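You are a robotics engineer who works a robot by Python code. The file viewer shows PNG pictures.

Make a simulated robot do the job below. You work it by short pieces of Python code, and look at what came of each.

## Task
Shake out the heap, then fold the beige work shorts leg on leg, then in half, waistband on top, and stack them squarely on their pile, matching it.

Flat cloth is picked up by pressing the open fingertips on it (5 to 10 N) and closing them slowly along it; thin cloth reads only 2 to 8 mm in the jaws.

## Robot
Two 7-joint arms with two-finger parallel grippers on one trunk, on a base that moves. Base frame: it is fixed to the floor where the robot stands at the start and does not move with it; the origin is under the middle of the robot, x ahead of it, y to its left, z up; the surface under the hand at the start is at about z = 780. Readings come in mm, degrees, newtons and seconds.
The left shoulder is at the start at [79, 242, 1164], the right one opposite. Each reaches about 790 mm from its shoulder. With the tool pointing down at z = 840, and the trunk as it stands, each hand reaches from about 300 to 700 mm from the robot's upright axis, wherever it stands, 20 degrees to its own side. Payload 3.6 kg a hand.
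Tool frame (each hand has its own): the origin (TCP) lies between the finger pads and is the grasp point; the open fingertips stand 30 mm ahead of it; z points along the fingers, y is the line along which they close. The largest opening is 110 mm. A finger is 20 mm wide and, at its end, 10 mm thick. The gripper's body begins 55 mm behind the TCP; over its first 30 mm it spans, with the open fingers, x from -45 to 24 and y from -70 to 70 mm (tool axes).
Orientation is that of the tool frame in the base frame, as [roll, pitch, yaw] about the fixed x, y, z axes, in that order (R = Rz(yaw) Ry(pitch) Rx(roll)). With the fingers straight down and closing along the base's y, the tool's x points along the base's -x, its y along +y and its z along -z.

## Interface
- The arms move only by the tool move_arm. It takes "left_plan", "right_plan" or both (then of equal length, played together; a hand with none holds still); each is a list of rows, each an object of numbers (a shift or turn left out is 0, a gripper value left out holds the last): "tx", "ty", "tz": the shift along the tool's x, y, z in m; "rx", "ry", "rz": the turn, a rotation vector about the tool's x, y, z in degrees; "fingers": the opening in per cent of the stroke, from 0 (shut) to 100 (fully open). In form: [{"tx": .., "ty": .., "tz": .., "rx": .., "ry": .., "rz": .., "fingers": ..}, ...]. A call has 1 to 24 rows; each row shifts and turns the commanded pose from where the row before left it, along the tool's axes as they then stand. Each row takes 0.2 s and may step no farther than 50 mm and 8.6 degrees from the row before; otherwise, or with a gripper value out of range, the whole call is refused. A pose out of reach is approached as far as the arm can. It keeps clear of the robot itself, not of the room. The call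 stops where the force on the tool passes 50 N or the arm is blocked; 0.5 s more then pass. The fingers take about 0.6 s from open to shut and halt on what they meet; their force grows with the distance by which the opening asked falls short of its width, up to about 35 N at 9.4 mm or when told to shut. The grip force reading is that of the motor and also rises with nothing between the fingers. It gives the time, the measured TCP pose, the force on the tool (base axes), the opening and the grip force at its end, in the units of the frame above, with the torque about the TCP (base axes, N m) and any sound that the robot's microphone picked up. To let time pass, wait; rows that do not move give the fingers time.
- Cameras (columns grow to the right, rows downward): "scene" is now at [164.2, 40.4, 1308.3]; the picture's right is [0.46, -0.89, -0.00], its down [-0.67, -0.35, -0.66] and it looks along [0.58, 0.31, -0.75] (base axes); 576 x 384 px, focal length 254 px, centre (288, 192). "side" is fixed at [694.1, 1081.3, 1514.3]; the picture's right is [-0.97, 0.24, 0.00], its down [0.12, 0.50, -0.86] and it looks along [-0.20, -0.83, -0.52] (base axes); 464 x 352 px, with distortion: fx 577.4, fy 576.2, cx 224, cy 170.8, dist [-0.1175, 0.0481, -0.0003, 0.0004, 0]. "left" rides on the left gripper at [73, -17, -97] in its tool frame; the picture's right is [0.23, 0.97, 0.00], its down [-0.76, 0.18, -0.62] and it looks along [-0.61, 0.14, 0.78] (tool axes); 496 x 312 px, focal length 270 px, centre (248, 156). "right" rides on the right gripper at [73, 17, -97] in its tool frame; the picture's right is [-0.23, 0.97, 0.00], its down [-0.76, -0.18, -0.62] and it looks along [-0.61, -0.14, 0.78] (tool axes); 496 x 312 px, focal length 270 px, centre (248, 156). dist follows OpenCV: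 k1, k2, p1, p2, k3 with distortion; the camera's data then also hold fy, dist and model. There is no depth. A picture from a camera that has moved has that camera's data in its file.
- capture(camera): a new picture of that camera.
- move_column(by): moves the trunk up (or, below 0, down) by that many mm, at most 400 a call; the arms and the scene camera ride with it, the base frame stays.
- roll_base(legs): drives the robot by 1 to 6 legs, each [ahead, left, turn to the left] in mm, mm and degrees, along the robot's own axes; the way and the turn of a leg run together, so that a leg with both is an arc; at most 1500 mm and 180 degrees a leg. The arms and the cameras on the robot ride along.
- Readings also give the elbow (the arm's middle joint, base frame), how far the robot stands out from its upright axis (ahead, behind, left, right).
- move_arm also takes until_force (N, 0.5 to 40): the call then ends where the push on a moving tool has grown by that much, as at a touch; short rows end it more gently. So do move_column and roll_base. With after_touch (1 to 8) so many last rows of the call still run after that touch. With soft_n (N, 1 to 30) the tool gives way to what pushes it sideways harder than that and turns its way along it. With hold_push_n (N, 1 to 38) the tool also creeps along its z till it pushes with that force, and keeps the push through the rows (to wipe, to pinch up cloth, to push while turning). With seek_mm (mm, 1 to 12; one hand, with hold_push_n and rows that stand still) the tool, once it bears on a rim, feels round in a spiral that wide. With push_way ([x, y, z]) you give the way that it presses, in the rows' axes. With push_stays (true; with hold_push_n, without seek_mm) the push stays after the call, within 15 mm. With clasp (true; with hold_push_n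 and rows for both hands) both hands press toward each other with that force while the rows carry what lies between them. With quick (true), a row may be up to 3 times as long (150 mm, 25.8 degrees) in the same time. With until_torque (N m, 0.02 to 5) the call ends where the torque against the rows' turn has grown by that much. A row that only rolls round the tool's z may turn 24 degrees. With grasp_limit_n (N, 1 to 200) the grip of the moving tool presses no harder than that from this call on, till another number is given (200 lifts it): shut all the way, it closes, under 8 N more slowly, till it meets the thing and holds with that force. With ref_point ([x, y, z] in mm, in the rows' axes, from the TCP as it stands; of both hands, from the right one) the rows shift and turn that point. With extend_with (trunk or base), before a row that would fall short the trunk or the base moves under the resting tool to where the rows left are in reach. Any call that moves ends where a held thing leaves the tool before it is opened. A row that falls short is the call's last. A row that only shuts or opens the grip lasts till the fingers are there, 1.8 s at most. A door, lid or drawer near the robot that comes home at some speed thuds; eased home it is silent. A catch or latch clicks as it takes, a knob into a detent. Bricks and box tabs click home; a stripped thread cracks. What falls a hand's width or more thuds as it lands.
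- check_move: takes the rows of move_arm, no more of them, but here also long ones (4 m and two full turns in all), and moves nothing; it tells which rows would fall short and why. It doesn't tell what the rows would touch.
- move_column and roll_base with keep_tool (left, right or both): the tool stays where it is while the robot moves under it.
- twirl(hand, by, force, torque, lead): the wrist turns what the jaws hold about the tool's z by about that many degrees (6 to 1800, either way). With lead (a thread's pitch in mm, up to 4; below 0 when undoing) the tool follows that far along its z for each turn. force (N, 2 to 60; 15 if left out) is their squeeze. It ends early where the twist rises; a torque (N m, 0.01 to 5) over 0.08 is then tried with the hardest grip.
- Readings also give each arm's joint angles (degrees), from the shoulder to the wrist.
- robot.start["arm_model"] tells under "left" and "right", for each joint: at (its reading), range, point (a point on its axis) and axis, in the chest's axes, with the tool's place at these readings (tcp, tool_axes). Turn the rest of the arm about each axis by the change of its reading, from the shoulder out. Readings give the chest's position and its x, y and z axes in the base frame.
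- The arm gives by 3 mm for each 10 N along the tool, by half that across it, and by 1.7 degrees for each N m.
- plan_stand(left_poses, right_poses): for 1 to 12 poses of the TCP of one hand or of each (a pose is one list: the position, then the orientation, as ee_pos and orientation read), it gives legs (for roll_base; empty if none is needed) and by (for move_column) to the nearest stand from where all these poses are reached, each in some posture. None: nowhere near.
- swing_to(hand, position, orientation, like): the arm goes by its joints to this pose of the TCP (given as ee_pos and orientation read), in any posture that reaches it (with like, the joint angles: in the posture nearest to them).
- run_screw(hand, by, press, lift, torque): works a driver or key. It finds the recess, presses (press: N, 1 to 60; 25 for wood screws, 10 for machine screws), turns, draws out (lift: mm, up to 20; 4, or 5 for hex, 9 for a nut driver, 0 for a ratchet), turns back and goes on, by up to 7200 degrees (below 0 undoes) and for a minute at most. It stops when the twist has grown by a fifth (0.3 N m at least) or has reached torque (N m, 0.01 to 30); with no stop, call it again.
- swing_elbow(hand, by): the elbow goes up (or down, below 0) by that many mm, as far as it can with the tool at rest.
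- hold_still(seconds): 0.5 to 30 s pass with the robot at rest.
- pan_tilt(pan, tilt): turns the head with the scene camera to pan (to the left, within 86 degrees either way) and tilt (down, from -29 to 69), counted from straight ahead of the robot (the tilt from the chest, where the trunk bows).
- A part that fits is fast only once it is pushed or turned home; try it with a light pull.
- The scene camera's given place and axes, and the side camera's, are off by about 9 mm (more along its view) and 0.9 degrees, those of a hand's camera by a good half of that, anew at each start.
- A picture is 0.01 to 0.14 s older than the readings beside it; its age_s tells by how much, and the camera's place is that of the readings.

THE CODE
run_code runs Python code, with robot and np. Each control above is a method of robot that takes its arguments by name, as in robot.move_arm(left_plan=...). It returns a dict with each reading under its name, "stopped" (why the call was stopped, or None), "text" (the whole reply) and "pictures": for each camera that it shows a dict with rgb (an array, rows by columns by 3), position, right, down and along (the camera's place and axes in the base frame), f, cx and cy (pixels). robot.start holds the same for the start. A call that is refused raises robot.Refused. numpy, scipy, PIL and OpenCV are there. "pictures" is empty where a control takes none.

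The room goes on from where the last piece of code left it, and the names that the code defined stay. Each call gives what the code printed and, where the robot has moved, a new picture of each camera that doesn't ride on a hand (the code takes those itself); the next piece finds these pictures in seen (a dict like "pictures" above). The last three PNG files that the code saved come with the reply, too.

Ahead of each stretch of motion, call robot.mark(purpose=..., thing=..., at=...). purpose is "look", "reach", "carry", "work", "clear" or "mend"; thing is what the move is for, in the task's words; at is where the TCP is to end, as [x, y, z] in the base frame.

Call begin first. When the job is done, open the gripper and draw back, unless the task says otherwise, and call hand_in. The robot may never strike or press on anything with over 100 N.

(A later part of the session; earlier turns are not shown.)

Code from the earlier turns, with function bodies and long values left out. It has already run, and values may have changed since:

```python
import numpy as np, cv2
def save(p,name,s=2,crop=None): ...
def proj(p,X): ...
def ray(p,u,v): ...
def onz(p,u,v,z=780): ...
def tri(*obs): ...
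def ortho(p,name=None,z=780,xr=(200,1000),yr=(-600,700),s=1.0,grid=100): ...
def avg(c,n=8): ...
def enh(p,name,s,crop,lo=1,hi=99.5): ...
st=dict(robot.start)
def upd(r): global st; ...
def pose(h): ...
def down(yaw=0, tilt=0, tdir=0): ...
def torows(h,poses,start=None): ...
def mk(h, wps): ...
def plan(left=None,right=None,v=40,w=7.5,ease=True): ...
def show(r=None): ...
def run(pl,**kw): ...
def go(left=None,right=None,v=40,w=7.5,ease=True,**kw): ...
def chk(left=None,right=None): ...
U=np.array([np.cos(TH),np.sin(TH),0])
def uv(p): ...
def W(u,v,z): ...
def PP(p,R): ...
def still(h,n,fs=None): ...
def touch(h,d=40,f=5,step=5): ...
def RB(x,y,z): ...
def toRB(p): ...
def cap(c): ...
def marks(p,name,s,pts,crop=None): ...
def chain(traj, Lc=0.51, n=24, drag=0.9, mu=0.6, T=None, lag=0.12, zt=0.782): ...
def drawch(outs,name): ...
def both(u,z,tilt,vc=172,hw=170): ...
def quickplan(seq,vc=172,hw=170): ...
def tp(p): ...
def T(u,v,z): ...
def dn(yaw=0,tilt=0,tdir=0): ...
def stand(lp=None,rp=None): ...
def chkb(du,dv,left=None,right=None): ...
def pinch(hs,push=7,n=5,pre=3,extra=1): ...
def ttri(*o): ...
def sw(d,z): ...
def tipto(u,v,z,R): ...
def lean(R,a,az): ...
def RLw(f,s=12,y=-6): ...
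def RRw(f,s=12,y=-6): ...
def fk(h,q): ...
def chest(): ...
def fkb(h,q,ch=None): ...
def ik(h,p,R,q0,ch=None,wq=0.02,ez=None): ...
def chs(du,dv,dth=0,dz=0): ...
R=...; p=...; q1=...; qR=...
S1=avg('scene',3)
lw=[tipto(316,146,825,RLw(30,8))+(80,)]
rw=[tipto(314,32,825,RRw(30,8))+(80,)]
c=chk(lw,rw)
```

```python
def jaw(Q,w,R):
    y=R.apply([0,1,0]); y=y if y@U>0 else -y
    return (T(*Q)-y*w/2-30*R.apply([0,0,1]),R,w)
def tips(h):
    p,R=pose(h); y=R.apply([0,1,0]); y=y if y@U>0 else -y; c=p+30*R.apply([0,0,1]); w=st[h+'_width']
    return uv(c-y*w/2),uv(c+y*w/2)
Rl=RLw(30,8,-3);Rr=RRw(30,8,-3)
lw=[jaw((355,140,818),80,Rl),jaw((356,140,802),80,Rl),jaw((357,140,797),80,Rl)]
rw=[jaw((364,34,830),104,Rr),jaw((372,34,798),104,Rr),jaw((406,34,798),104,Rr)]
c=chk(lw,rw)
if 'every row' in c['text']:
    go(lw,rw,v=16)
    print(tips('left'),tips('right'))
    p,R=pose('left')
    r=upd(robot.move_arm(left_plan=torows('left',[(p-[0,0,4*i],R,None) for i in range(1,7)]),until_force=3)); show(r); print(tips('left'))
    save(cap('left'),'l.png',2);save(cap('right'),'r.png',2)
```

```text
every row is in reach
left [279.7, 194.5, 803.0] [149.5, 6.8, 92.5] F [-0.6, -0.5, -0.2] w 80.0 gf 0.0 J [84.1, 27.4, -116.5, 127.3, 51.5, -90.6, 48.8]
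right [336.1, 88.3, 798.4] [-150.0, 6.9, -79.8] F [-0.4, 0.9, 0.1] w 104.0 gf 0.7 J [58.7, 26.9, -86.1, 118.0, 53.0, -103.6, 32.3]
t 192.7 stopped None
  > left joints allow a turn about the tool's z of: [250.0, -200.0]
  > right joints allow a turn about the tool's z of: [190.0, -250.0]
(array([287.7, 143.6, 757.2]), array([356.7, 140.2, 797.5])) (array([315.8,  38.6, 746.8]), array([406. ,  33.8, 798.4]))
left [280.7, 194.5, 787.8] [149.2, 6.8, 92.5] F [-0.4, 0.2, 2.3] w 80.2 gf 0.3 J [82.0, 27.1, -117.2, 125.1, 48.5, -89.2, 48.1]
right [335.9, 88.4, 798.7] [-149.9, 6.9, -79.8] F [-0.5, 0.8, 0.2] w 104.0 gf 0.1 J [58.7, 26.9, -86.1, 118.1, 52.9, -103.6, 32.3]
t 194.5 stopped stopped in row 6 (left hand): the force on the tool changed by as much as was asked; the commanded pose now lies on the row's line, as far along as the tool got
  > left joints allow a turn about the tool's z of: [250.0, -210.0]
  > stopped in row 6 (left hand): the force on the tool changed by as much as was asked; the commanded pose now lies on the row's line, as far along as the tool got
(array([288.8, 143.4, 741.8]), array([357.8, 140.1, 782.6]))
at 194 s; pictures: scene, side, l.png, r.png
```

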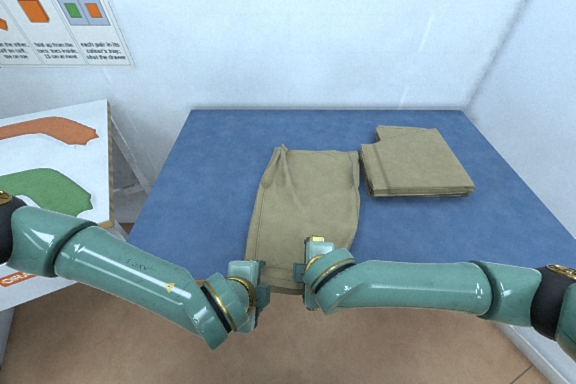

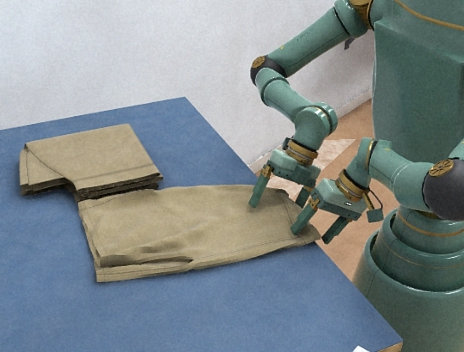

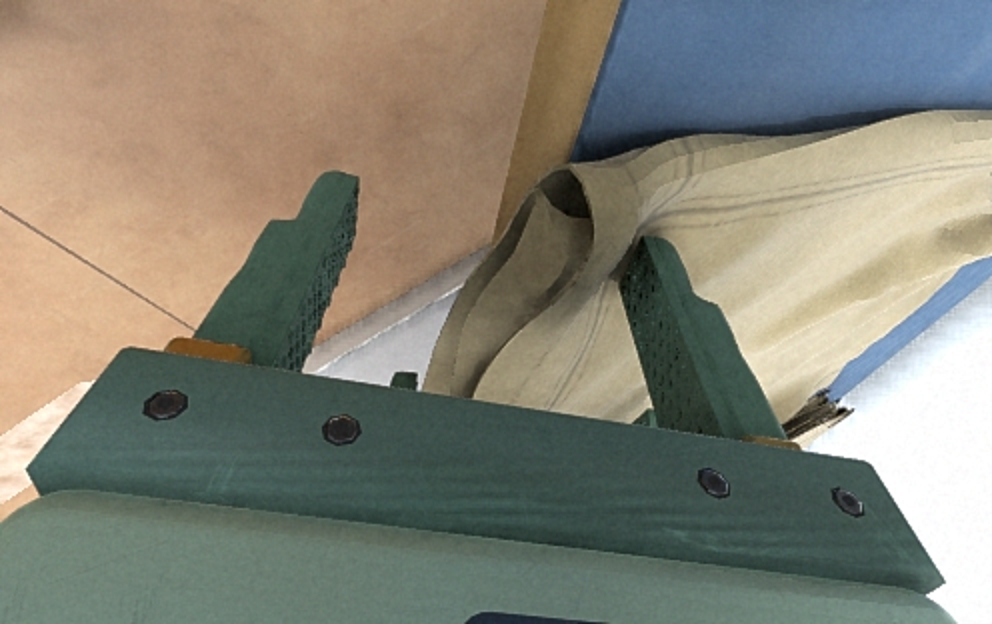

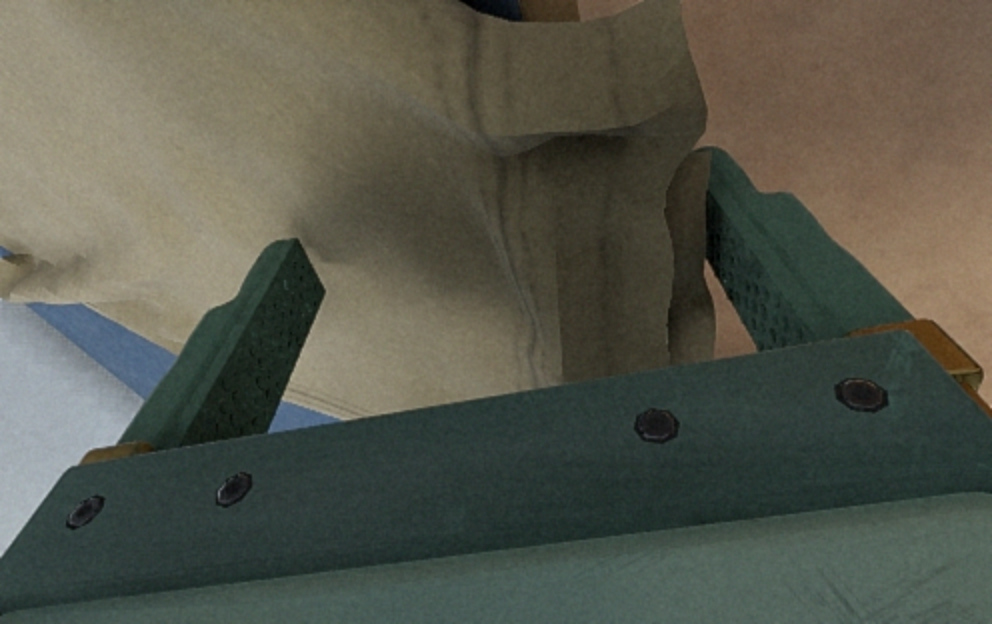

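```python
def rowsfrom(h,poses): return torows(h,[(p,R,(None if w is None else w/1.1)) for p,R,w in poses])
LP=[];RP=[]
for t in np.linspace(0,1,9)[1:]:
    w=80-72*t; LP.append(jaw((357.8-23.8*t,140,783.2+0.6*t),w,Rl))
    w=104-96*t; RP.append(jaw((np.interp(w,[8,30,60,104],[336,351,373,406]),34,np.interp(w,[8,30,60,104],[791,794,796,798])),w,Rr))
LP[-1]=LP[-1][:2]+(0,);RP[-1]=RP[-1][:2]+(0,)
LP+= [LP[-1][:2]+(None,)]*2; RP+=[RP[-1][:2]+(None,)]*2
r=run(dict(left_plan=rowsfrom('left',LP),right_plan=rowsfrom('right',RP))); show(r); print(tips('left'),tips('right'))
save(cap('left'),'l.png',2);save(cap('right'),'r.png',2)
```

```text
left [288.7, 194.7, 808.1] [149.8, 7.0, 92.2] F [-0.3, -0.4, 0.8] w 7.1 gf 29.6 J [85.0, 27.9, -115.4, 126.5, 52.7, -88.7, 46.2]
right [308.8, 81.9, 814.6] [-149.9, 7.1, -79.6] F [0.5, 1.4, 0.2] w 8.2 gf 11.2 J [57.4, 27.6, -85.9, 124.8, 55.5, -111.3, 37.8]
t 196.6 stopped None
  > left joints allow a turn about the tool's z of: [250.0, -200.0]
  > right joints allow a turn about the tool's z of: [190.0, -250.0]
(array([327.9, 140.6, 780.6]), array([334. , 140.3, 784.1])) (array([329.4,  34.6, 786.8]), array([336.5,  34.2, 790.9]))
at 197 s; pictures: scene, side, l.png, r.png
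```

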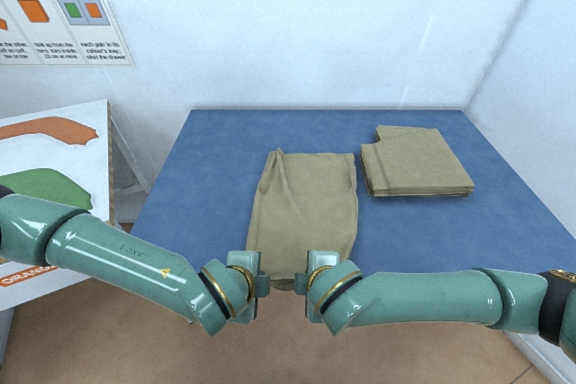

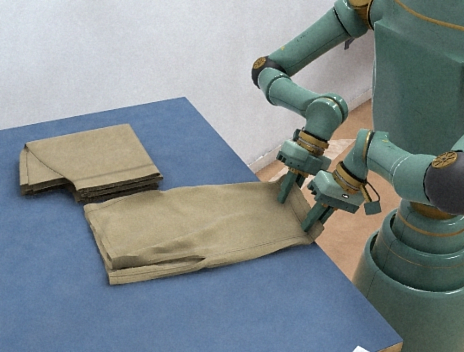

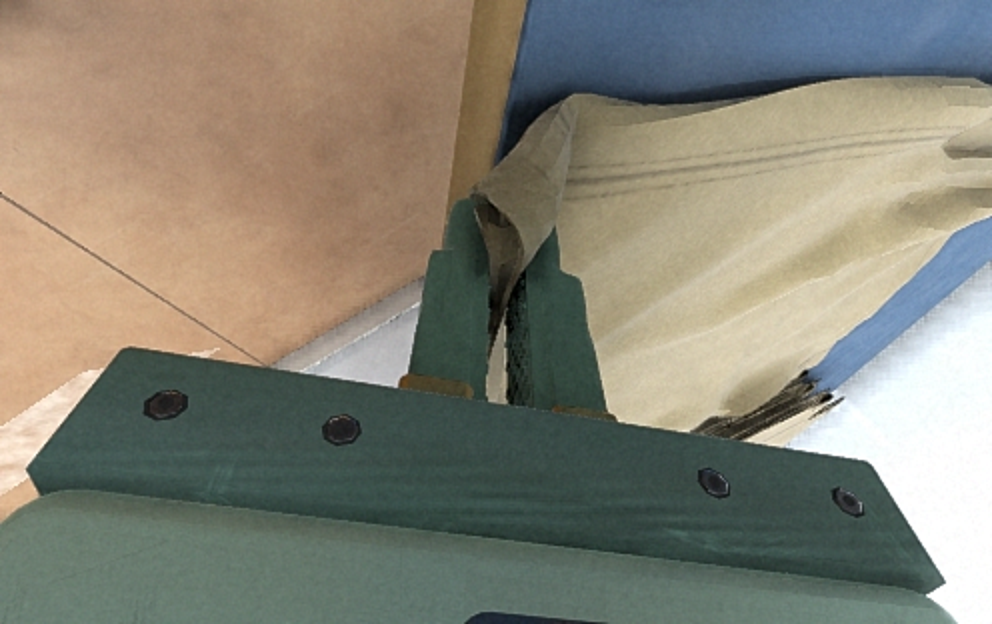

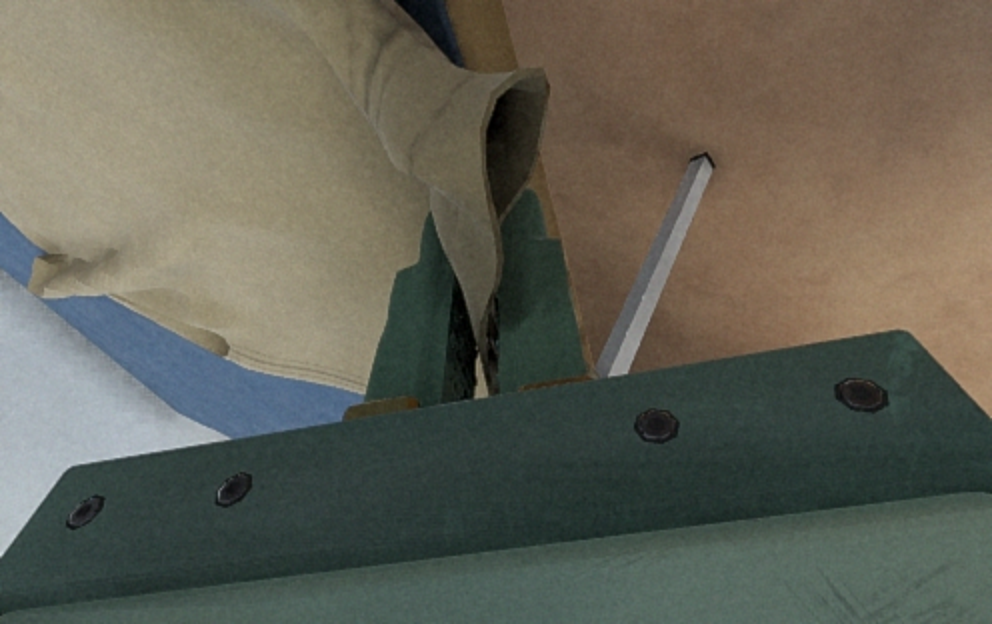

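```python
s=8;y=-3
lw=[tipto(315,140,850,RLw(24,s,y)),tipto(275,141,935,RLw(8,s,y))]
rw=[tipto(315,34,855,RRw(24,s,y)),tipto(272,35,939,RRw(8,s,y))]
lw2=[tipto(228,142,1005,RLw(-10,s,y))];rw2=[tipto(224,36,1008,RRw(-10,s,y))]
lw3=[tipto(380,142,990,RLw(-10,s,y)),tipto(515,140,805,RLw(-8,s,y))];rw3=[tipto(376,36,990,RRw(-10,s,y)),tipto(515,34,805,RRw(-8,s,y))]
c=chk(lw+lw2+lw3,rw+rw2+rw3)
robot.mark(purpose='work',thing='fold the beige work shorts in half, waistband on top',at=list(lw3[-1][0]))
go(lw,rw,v=25)
S1=avg('scene',2);D1=avg('side',2)
save(cap('left'),'l.png',2);save(cap('right'),'r.png',2);enh(D1,'d.png',4,(70,90,400,310))
```

```text
every row is in reach
left [243.8, 186.8, 963.3] [172.1, 7.9, 95.4] F [-0.6, -0.4, -0.4] w 6.9 gf 29.0 J [109.4, 30.5, -99.9, 134.4, 108.7, -88.5, 37.6]
right [257.8, 74.0, 968.1] [-171.8, 7.6, -82.6] F [0.6, 1.0, -1.2] w 8.0 gf 10.7 J [83.9, 25.2, -75.2, 133.7, 118.4, -125.5, 60.2]
t 198.7 stopped None
  > left joints allow a turn about the tool's z of: [220.0, -140.0]
  > right joints allow a turn about the tool's z of: [120.0, -250.0]
at 199 s; pictures: scene, side, l.png, r.png, d.png
```

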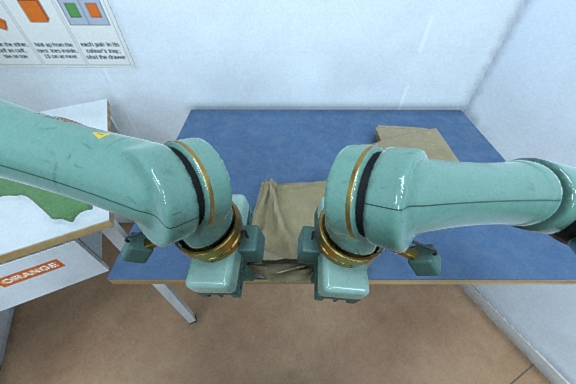

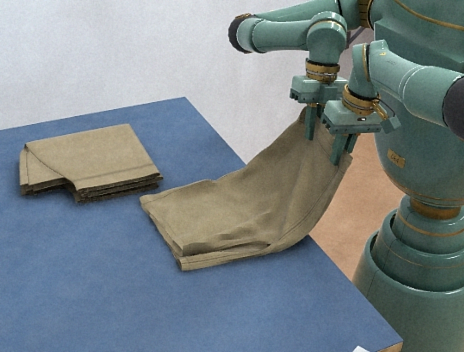

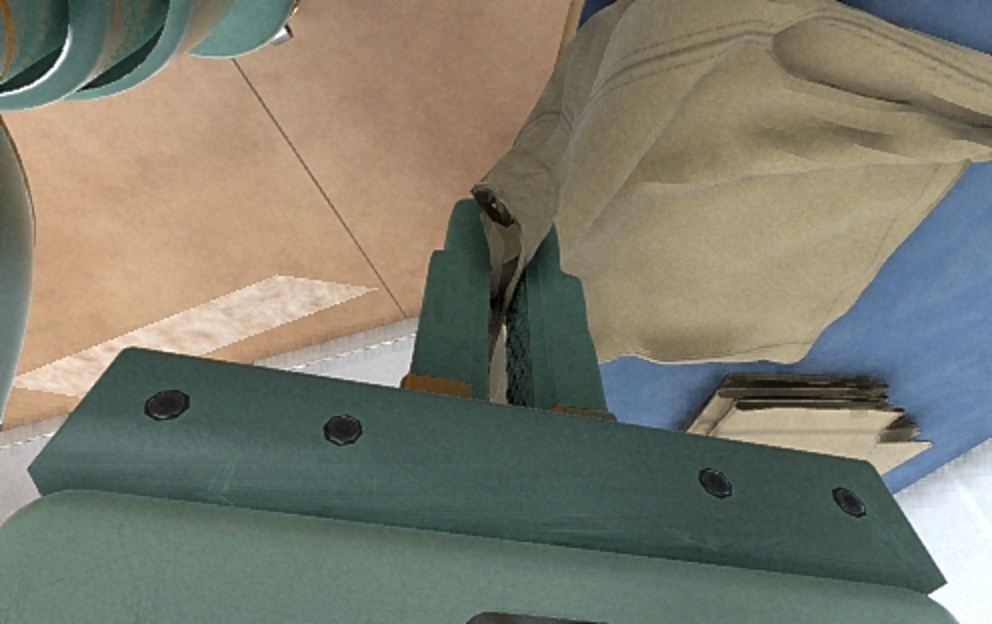

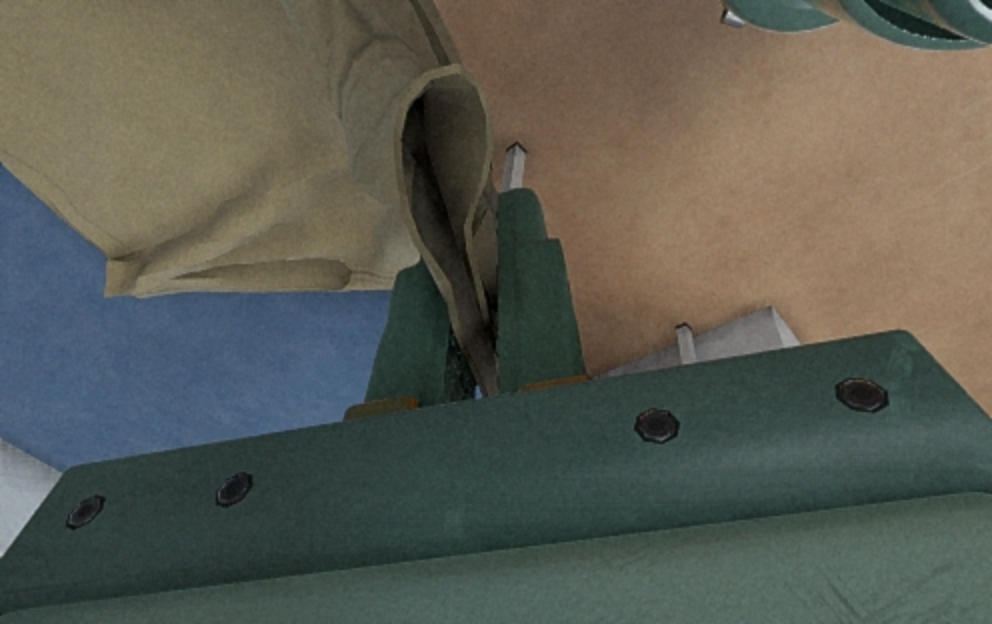

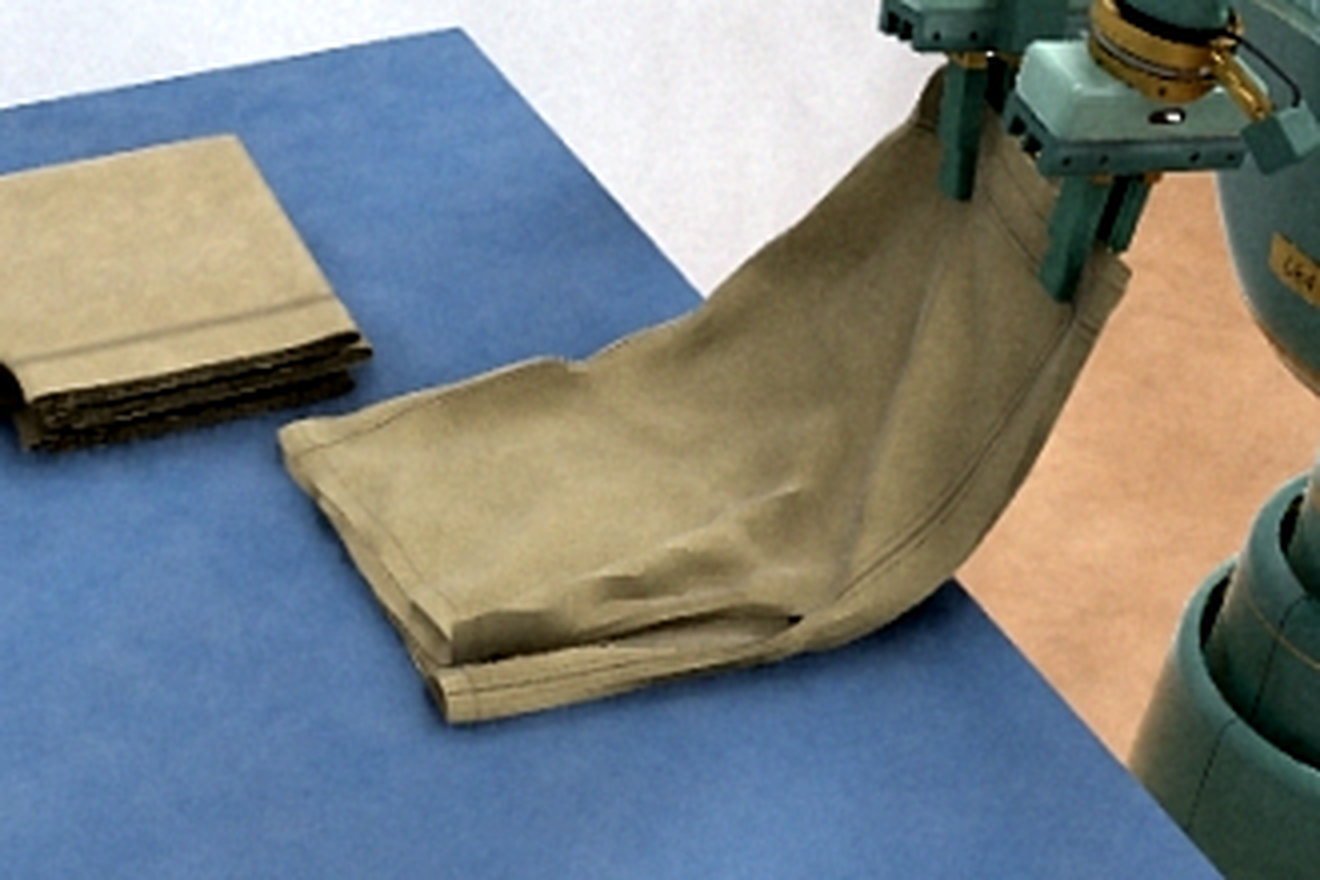

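```python
ortho(tp(D1),'a.png',z=786,xr=(250,750),yr=(-250,300),s=2,grid=50);ortho(tp(S1),'b.png',z=786,xr=(250,750),yr=(-250,300),s=2,grid=50)
```

```text
at 199 s; pictures: a.png, b.png
```

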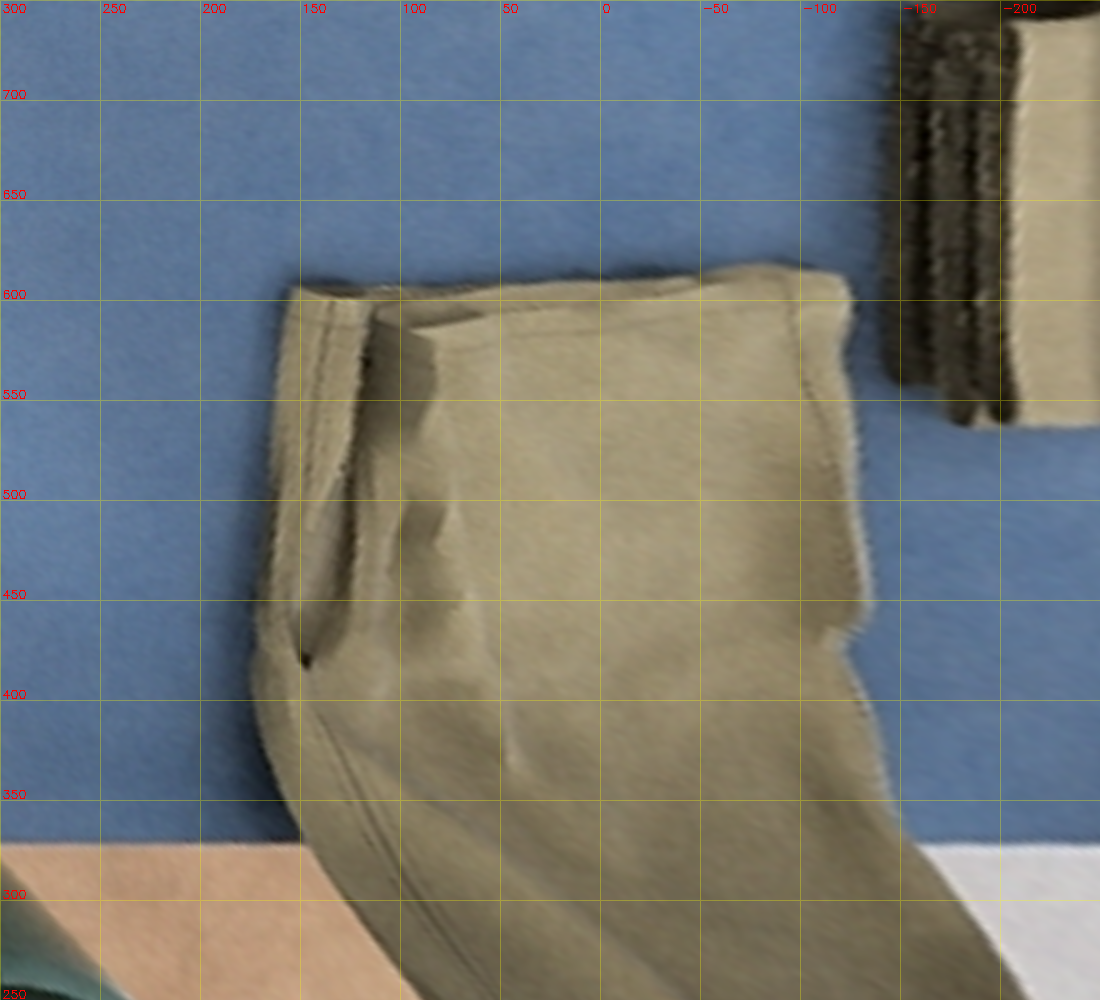

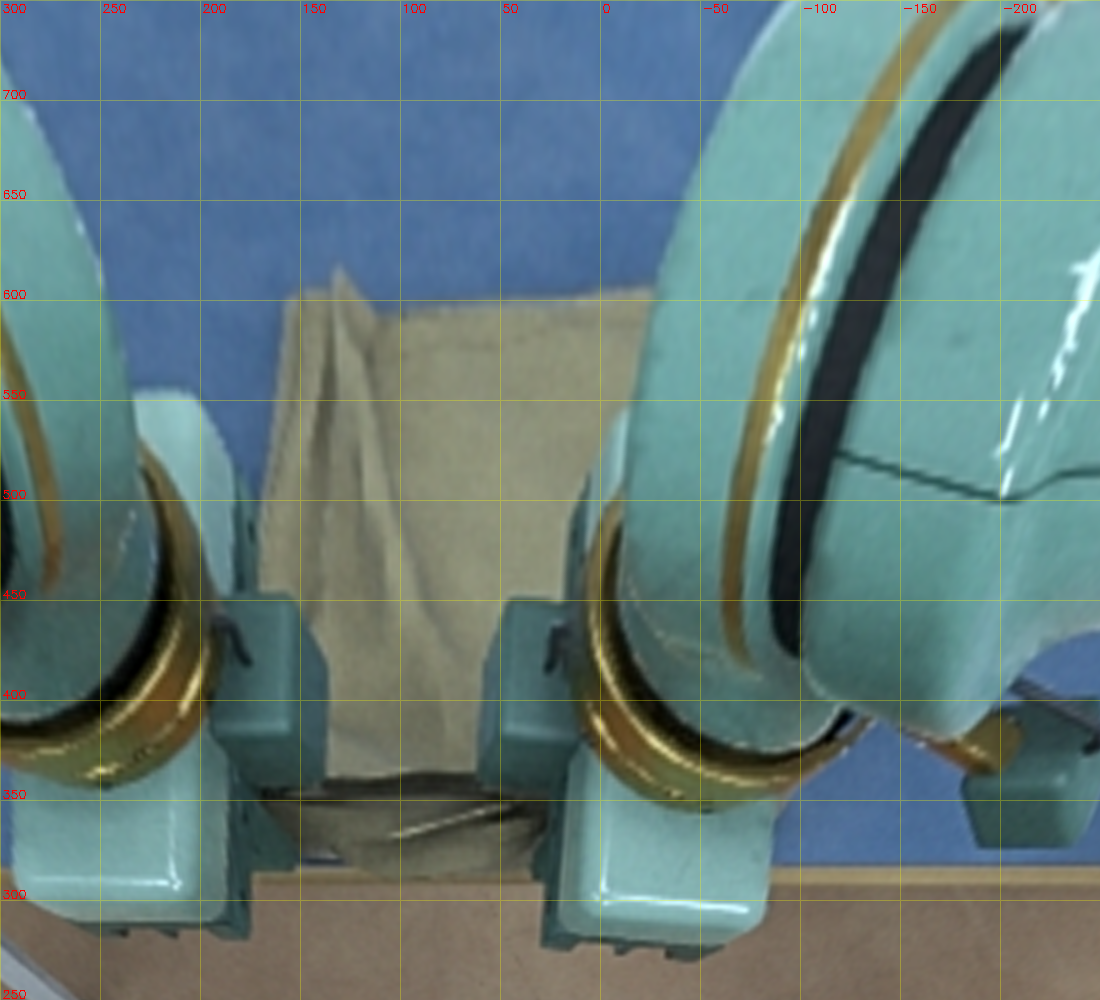

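```python
go([tipto(228,141,1005,RLw(-10,s,-1))],[tipto(222,35,1008,RRw(-10,s,-1))],v=25)
S1=avg('scene',2);D1=avg('side',2)
ortho(tp(D1),'a.png',z=786,xr=(250,750),yr=(-250,300),s=2,grid=50);enh(D1,'d.png',4,(70,60,400,310))
```

```text
left [207.4, 180.5, 1035.3] [-170.2, 7.8, 99.5] F [0.0, -0.6, -0.1] w 6.9 gf 28.5 J [118.1, 31.1, -93.9, 128.9, 141.4, -90.7, 31.2]
right [219.4, 66.8, 1037.5] [170.0, 8.0, -83.3] F [0.3, 0.5, -1.5] w 8.0 gf 10.5 J [93.7, 25.3, -69.2, 128.8, 145.3, -119.9, 57.9]
t 200.3 stopped None
  > left joints allow a turn about the tool's z of: [250.0, -180.0]
  > right joints allow a turn about the tool's z of: [180.0, -250.0]
at 201 s; pictures: scene, side, a.png, d.png
```

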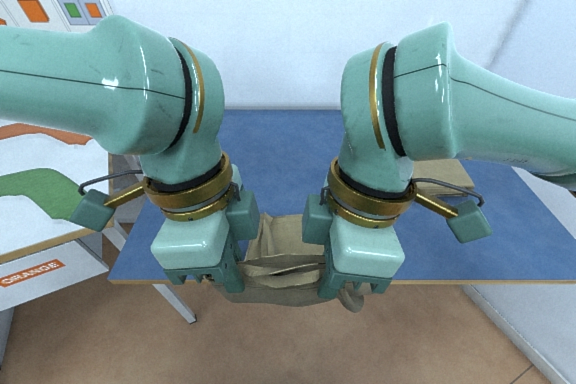

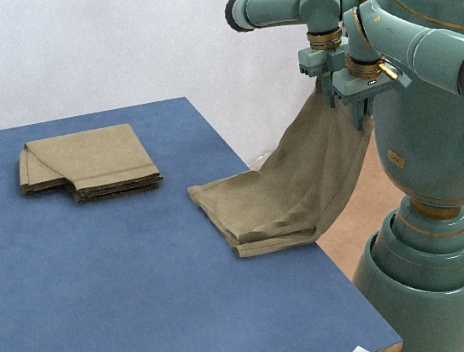

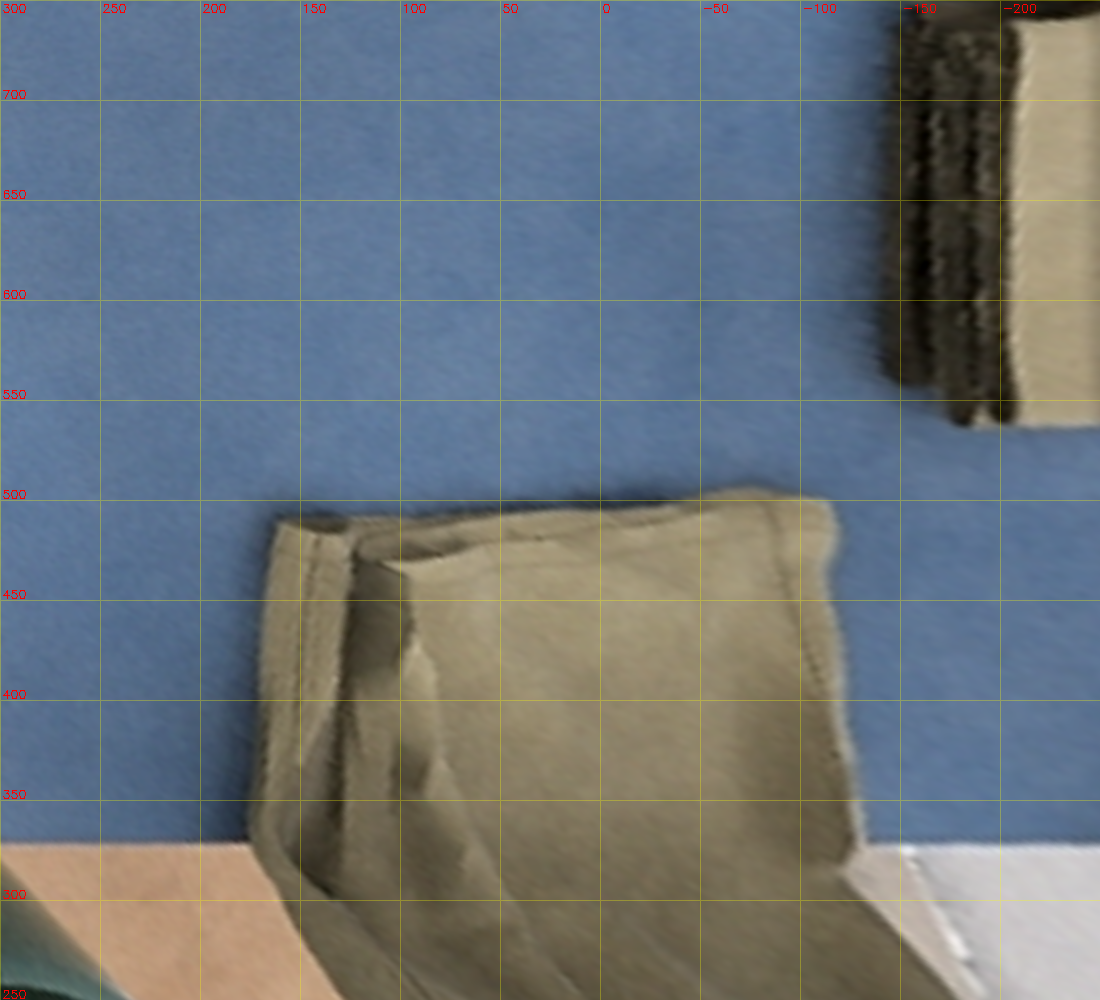

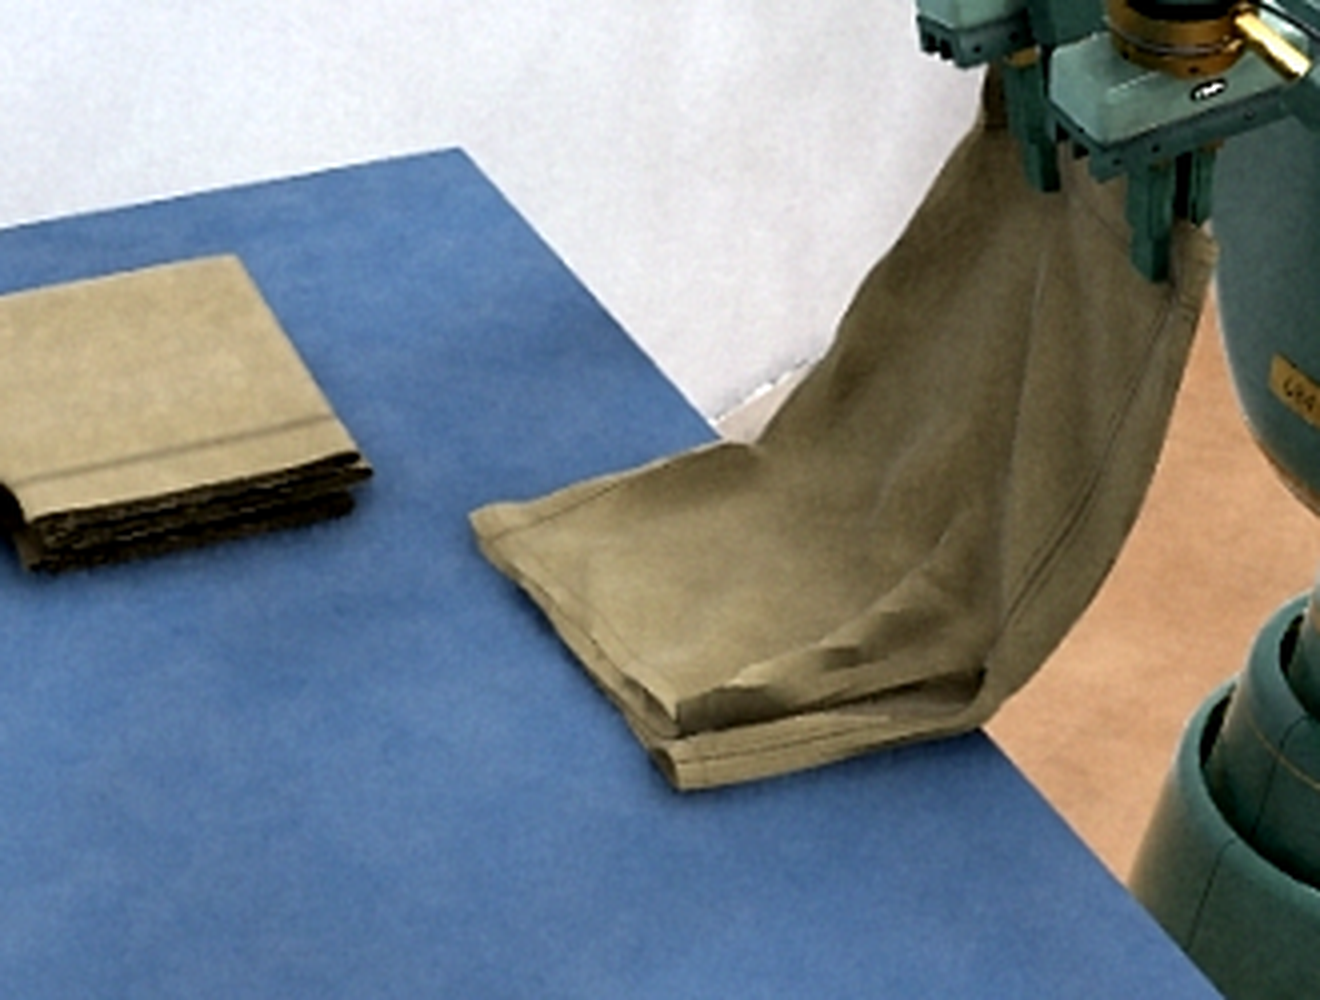

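```python
arc=[(310,1013,-10),(400,992,-10),(468,940,-10),(503,872,-10),(513,806,-10)]
lw=[tipto(u,141,z,RLw(f,s,-1)) for u,z,f in arc]
rw=[tipto(u-7,35,z+2,RRw(f,s,-1)) for u,z,f in arc]
c=chk(lw,rw)
if 'every row' in c['text']:
    go(lw,rw,v=30)
    S1=avg('scene',2);D1=avg('side',2)
    ortho(tp(S1),'a.png',z=795,xr=(250,750),yr=(-250,300),s=2,grid=50);enh(D1,'d.png',5,(130,120,380,300)); save(cap('right'),'r.png',2)
```

```text
every row is in reach
left [486.6, 227.9, 833.3] [-170.0, 8.0, 99.6] F [0.0, -0.1, 0.1] w 6.9 gf 28.2 J [86.8, 4.0, -92.1, 39.4, 126.1, -97.9, -26.5]
right [499.5, 114.1, 836.6] [169.6, 7.8, -82.9] F [0.5, 0.4, 0.8] w 8.0 gf 9.6 J [74.5, -1.0, -53.7, 40.5, 98.0, -117.3, -15.8]
t 204.3 stopped None
  > left joints allow a turn about the tool's z of: [150.0, -210.0]
  > right joints allow a turn about the tool's z of: [190.0, -150.0]
at 204 s; pictures: scene, side, a.png, d.png, r.png
```

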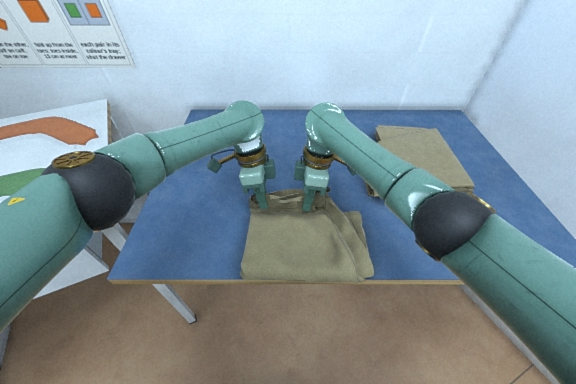

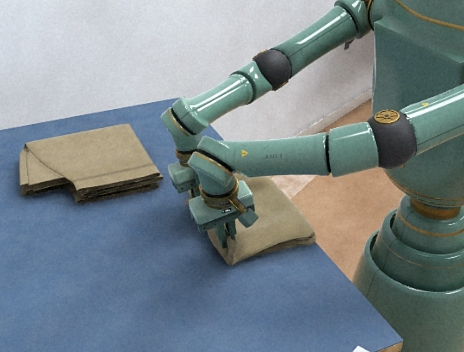

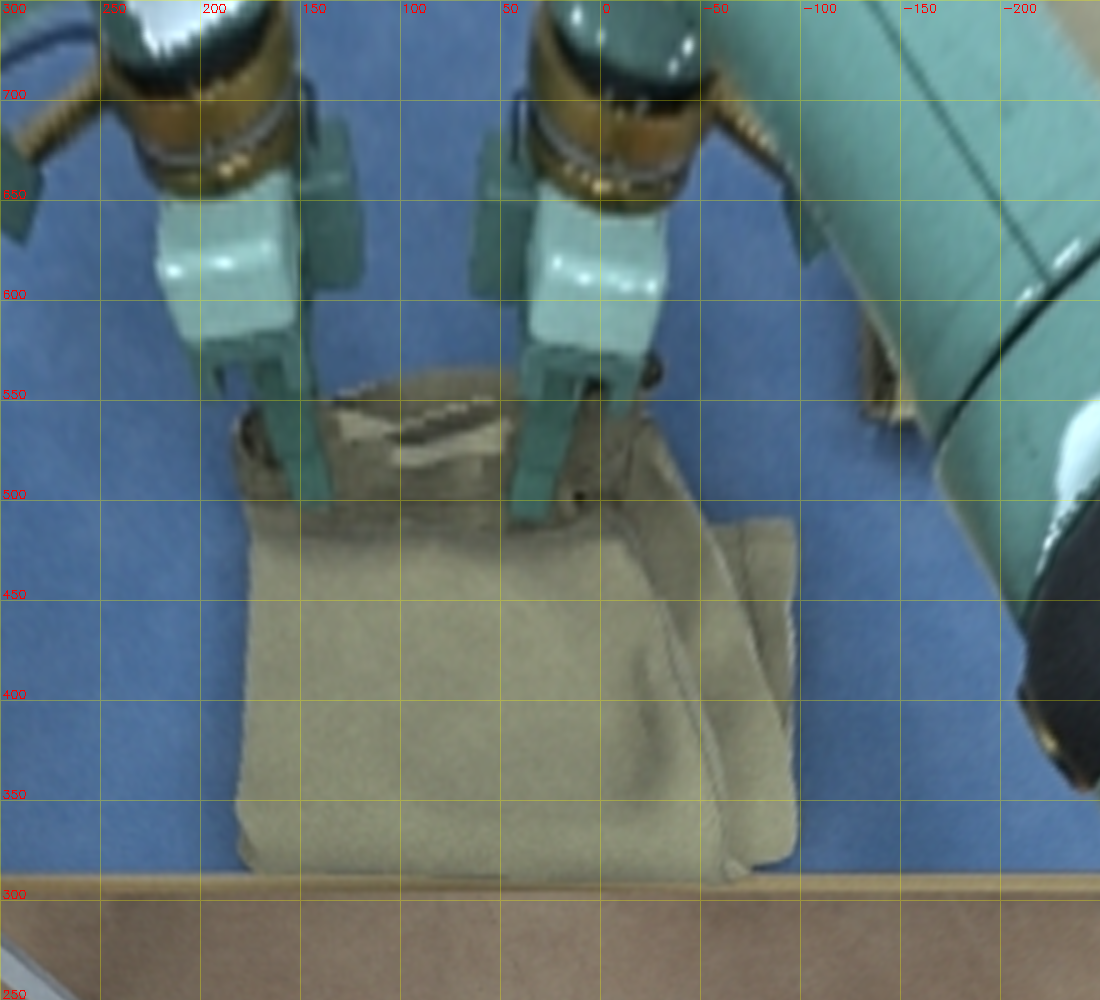

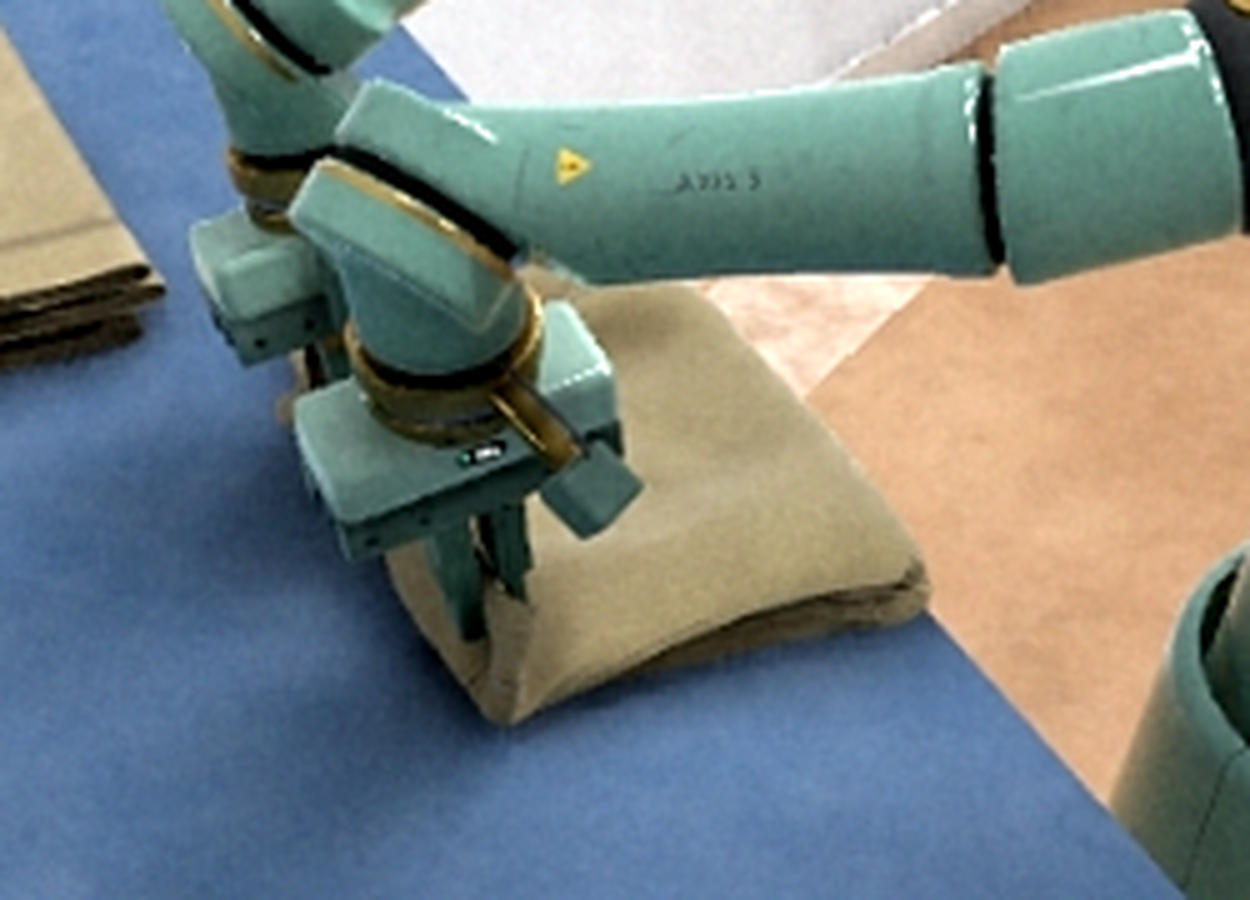

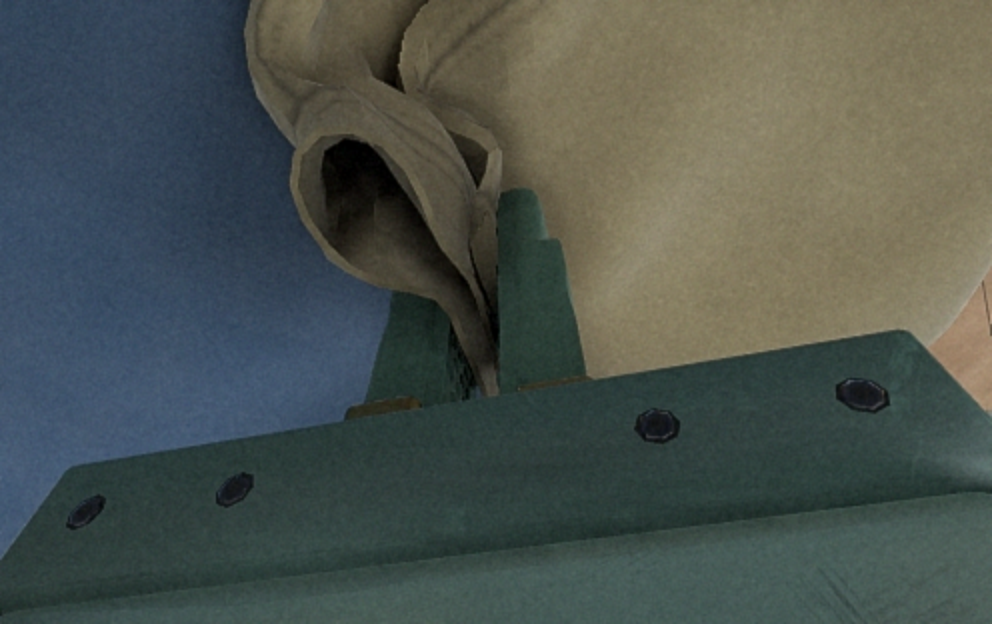

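```python
seq=[(521,805,-8,22),(532,804,-4,32),(548,804,2,34),(564,807,7,34),(566,830,9,40),(550,870,12,50)]
LP=[tipto(u,141,z,RLw(f,s,-1))+(w,) for u,z,f,w in seq]
RP=[tipto(u-7,35,z+2,RRw(f,s,-1))+(w,) for u,z,f,w in seq]
pl=dict(left_plan=rowsfrom('left',LP),right_plan=rowsfrom('right',RP)); c=robot.check_move(**pl); print(c['text'])
if 'every row' in c['text']:
    robot.mark(purpose='clear',thing='waistband of the beige work shorts',at=list(LP[-1][0]))
    r=run(pl); show(r)
    S1=avg('scene',3);D1=avg('side',2)
    ortho(tp(S1),'a.png',z=800,xr=(250,750),yr=(-250,300),s=2,grid=50);enh(D1,'d.png',5,(130,120,380,300)); save(cap('right'),'r.png',2)
```

```text
every row is in reach
left [514.6, 231.0, 897.8] [168.3, 7.6, 96.7] F [-0.5, 0.1, 0.3] w 50.4 gf 0.1 J [97.5, 15.2, -99.8, 67.2, 109.3, -78.0, -16.4]
right [524.6, 117.1, 901.0] [-167.5, 8.0, -80.1] F [-0.4, 0.8, 0.3] w 49.8 gf 0.1 J [73.1, 9.4, -55.9, 70.1, 85.8, -110.5, -6.9]
t 206.1 stopped None
  > left joints allow a turn about the tool's z of: [160.0, -210.0]
  > right joints allow a turn about the tool's z of: [180.0, -160.0]
at 206 s; pictures: scene, side, a.png, d.png, r.png
```

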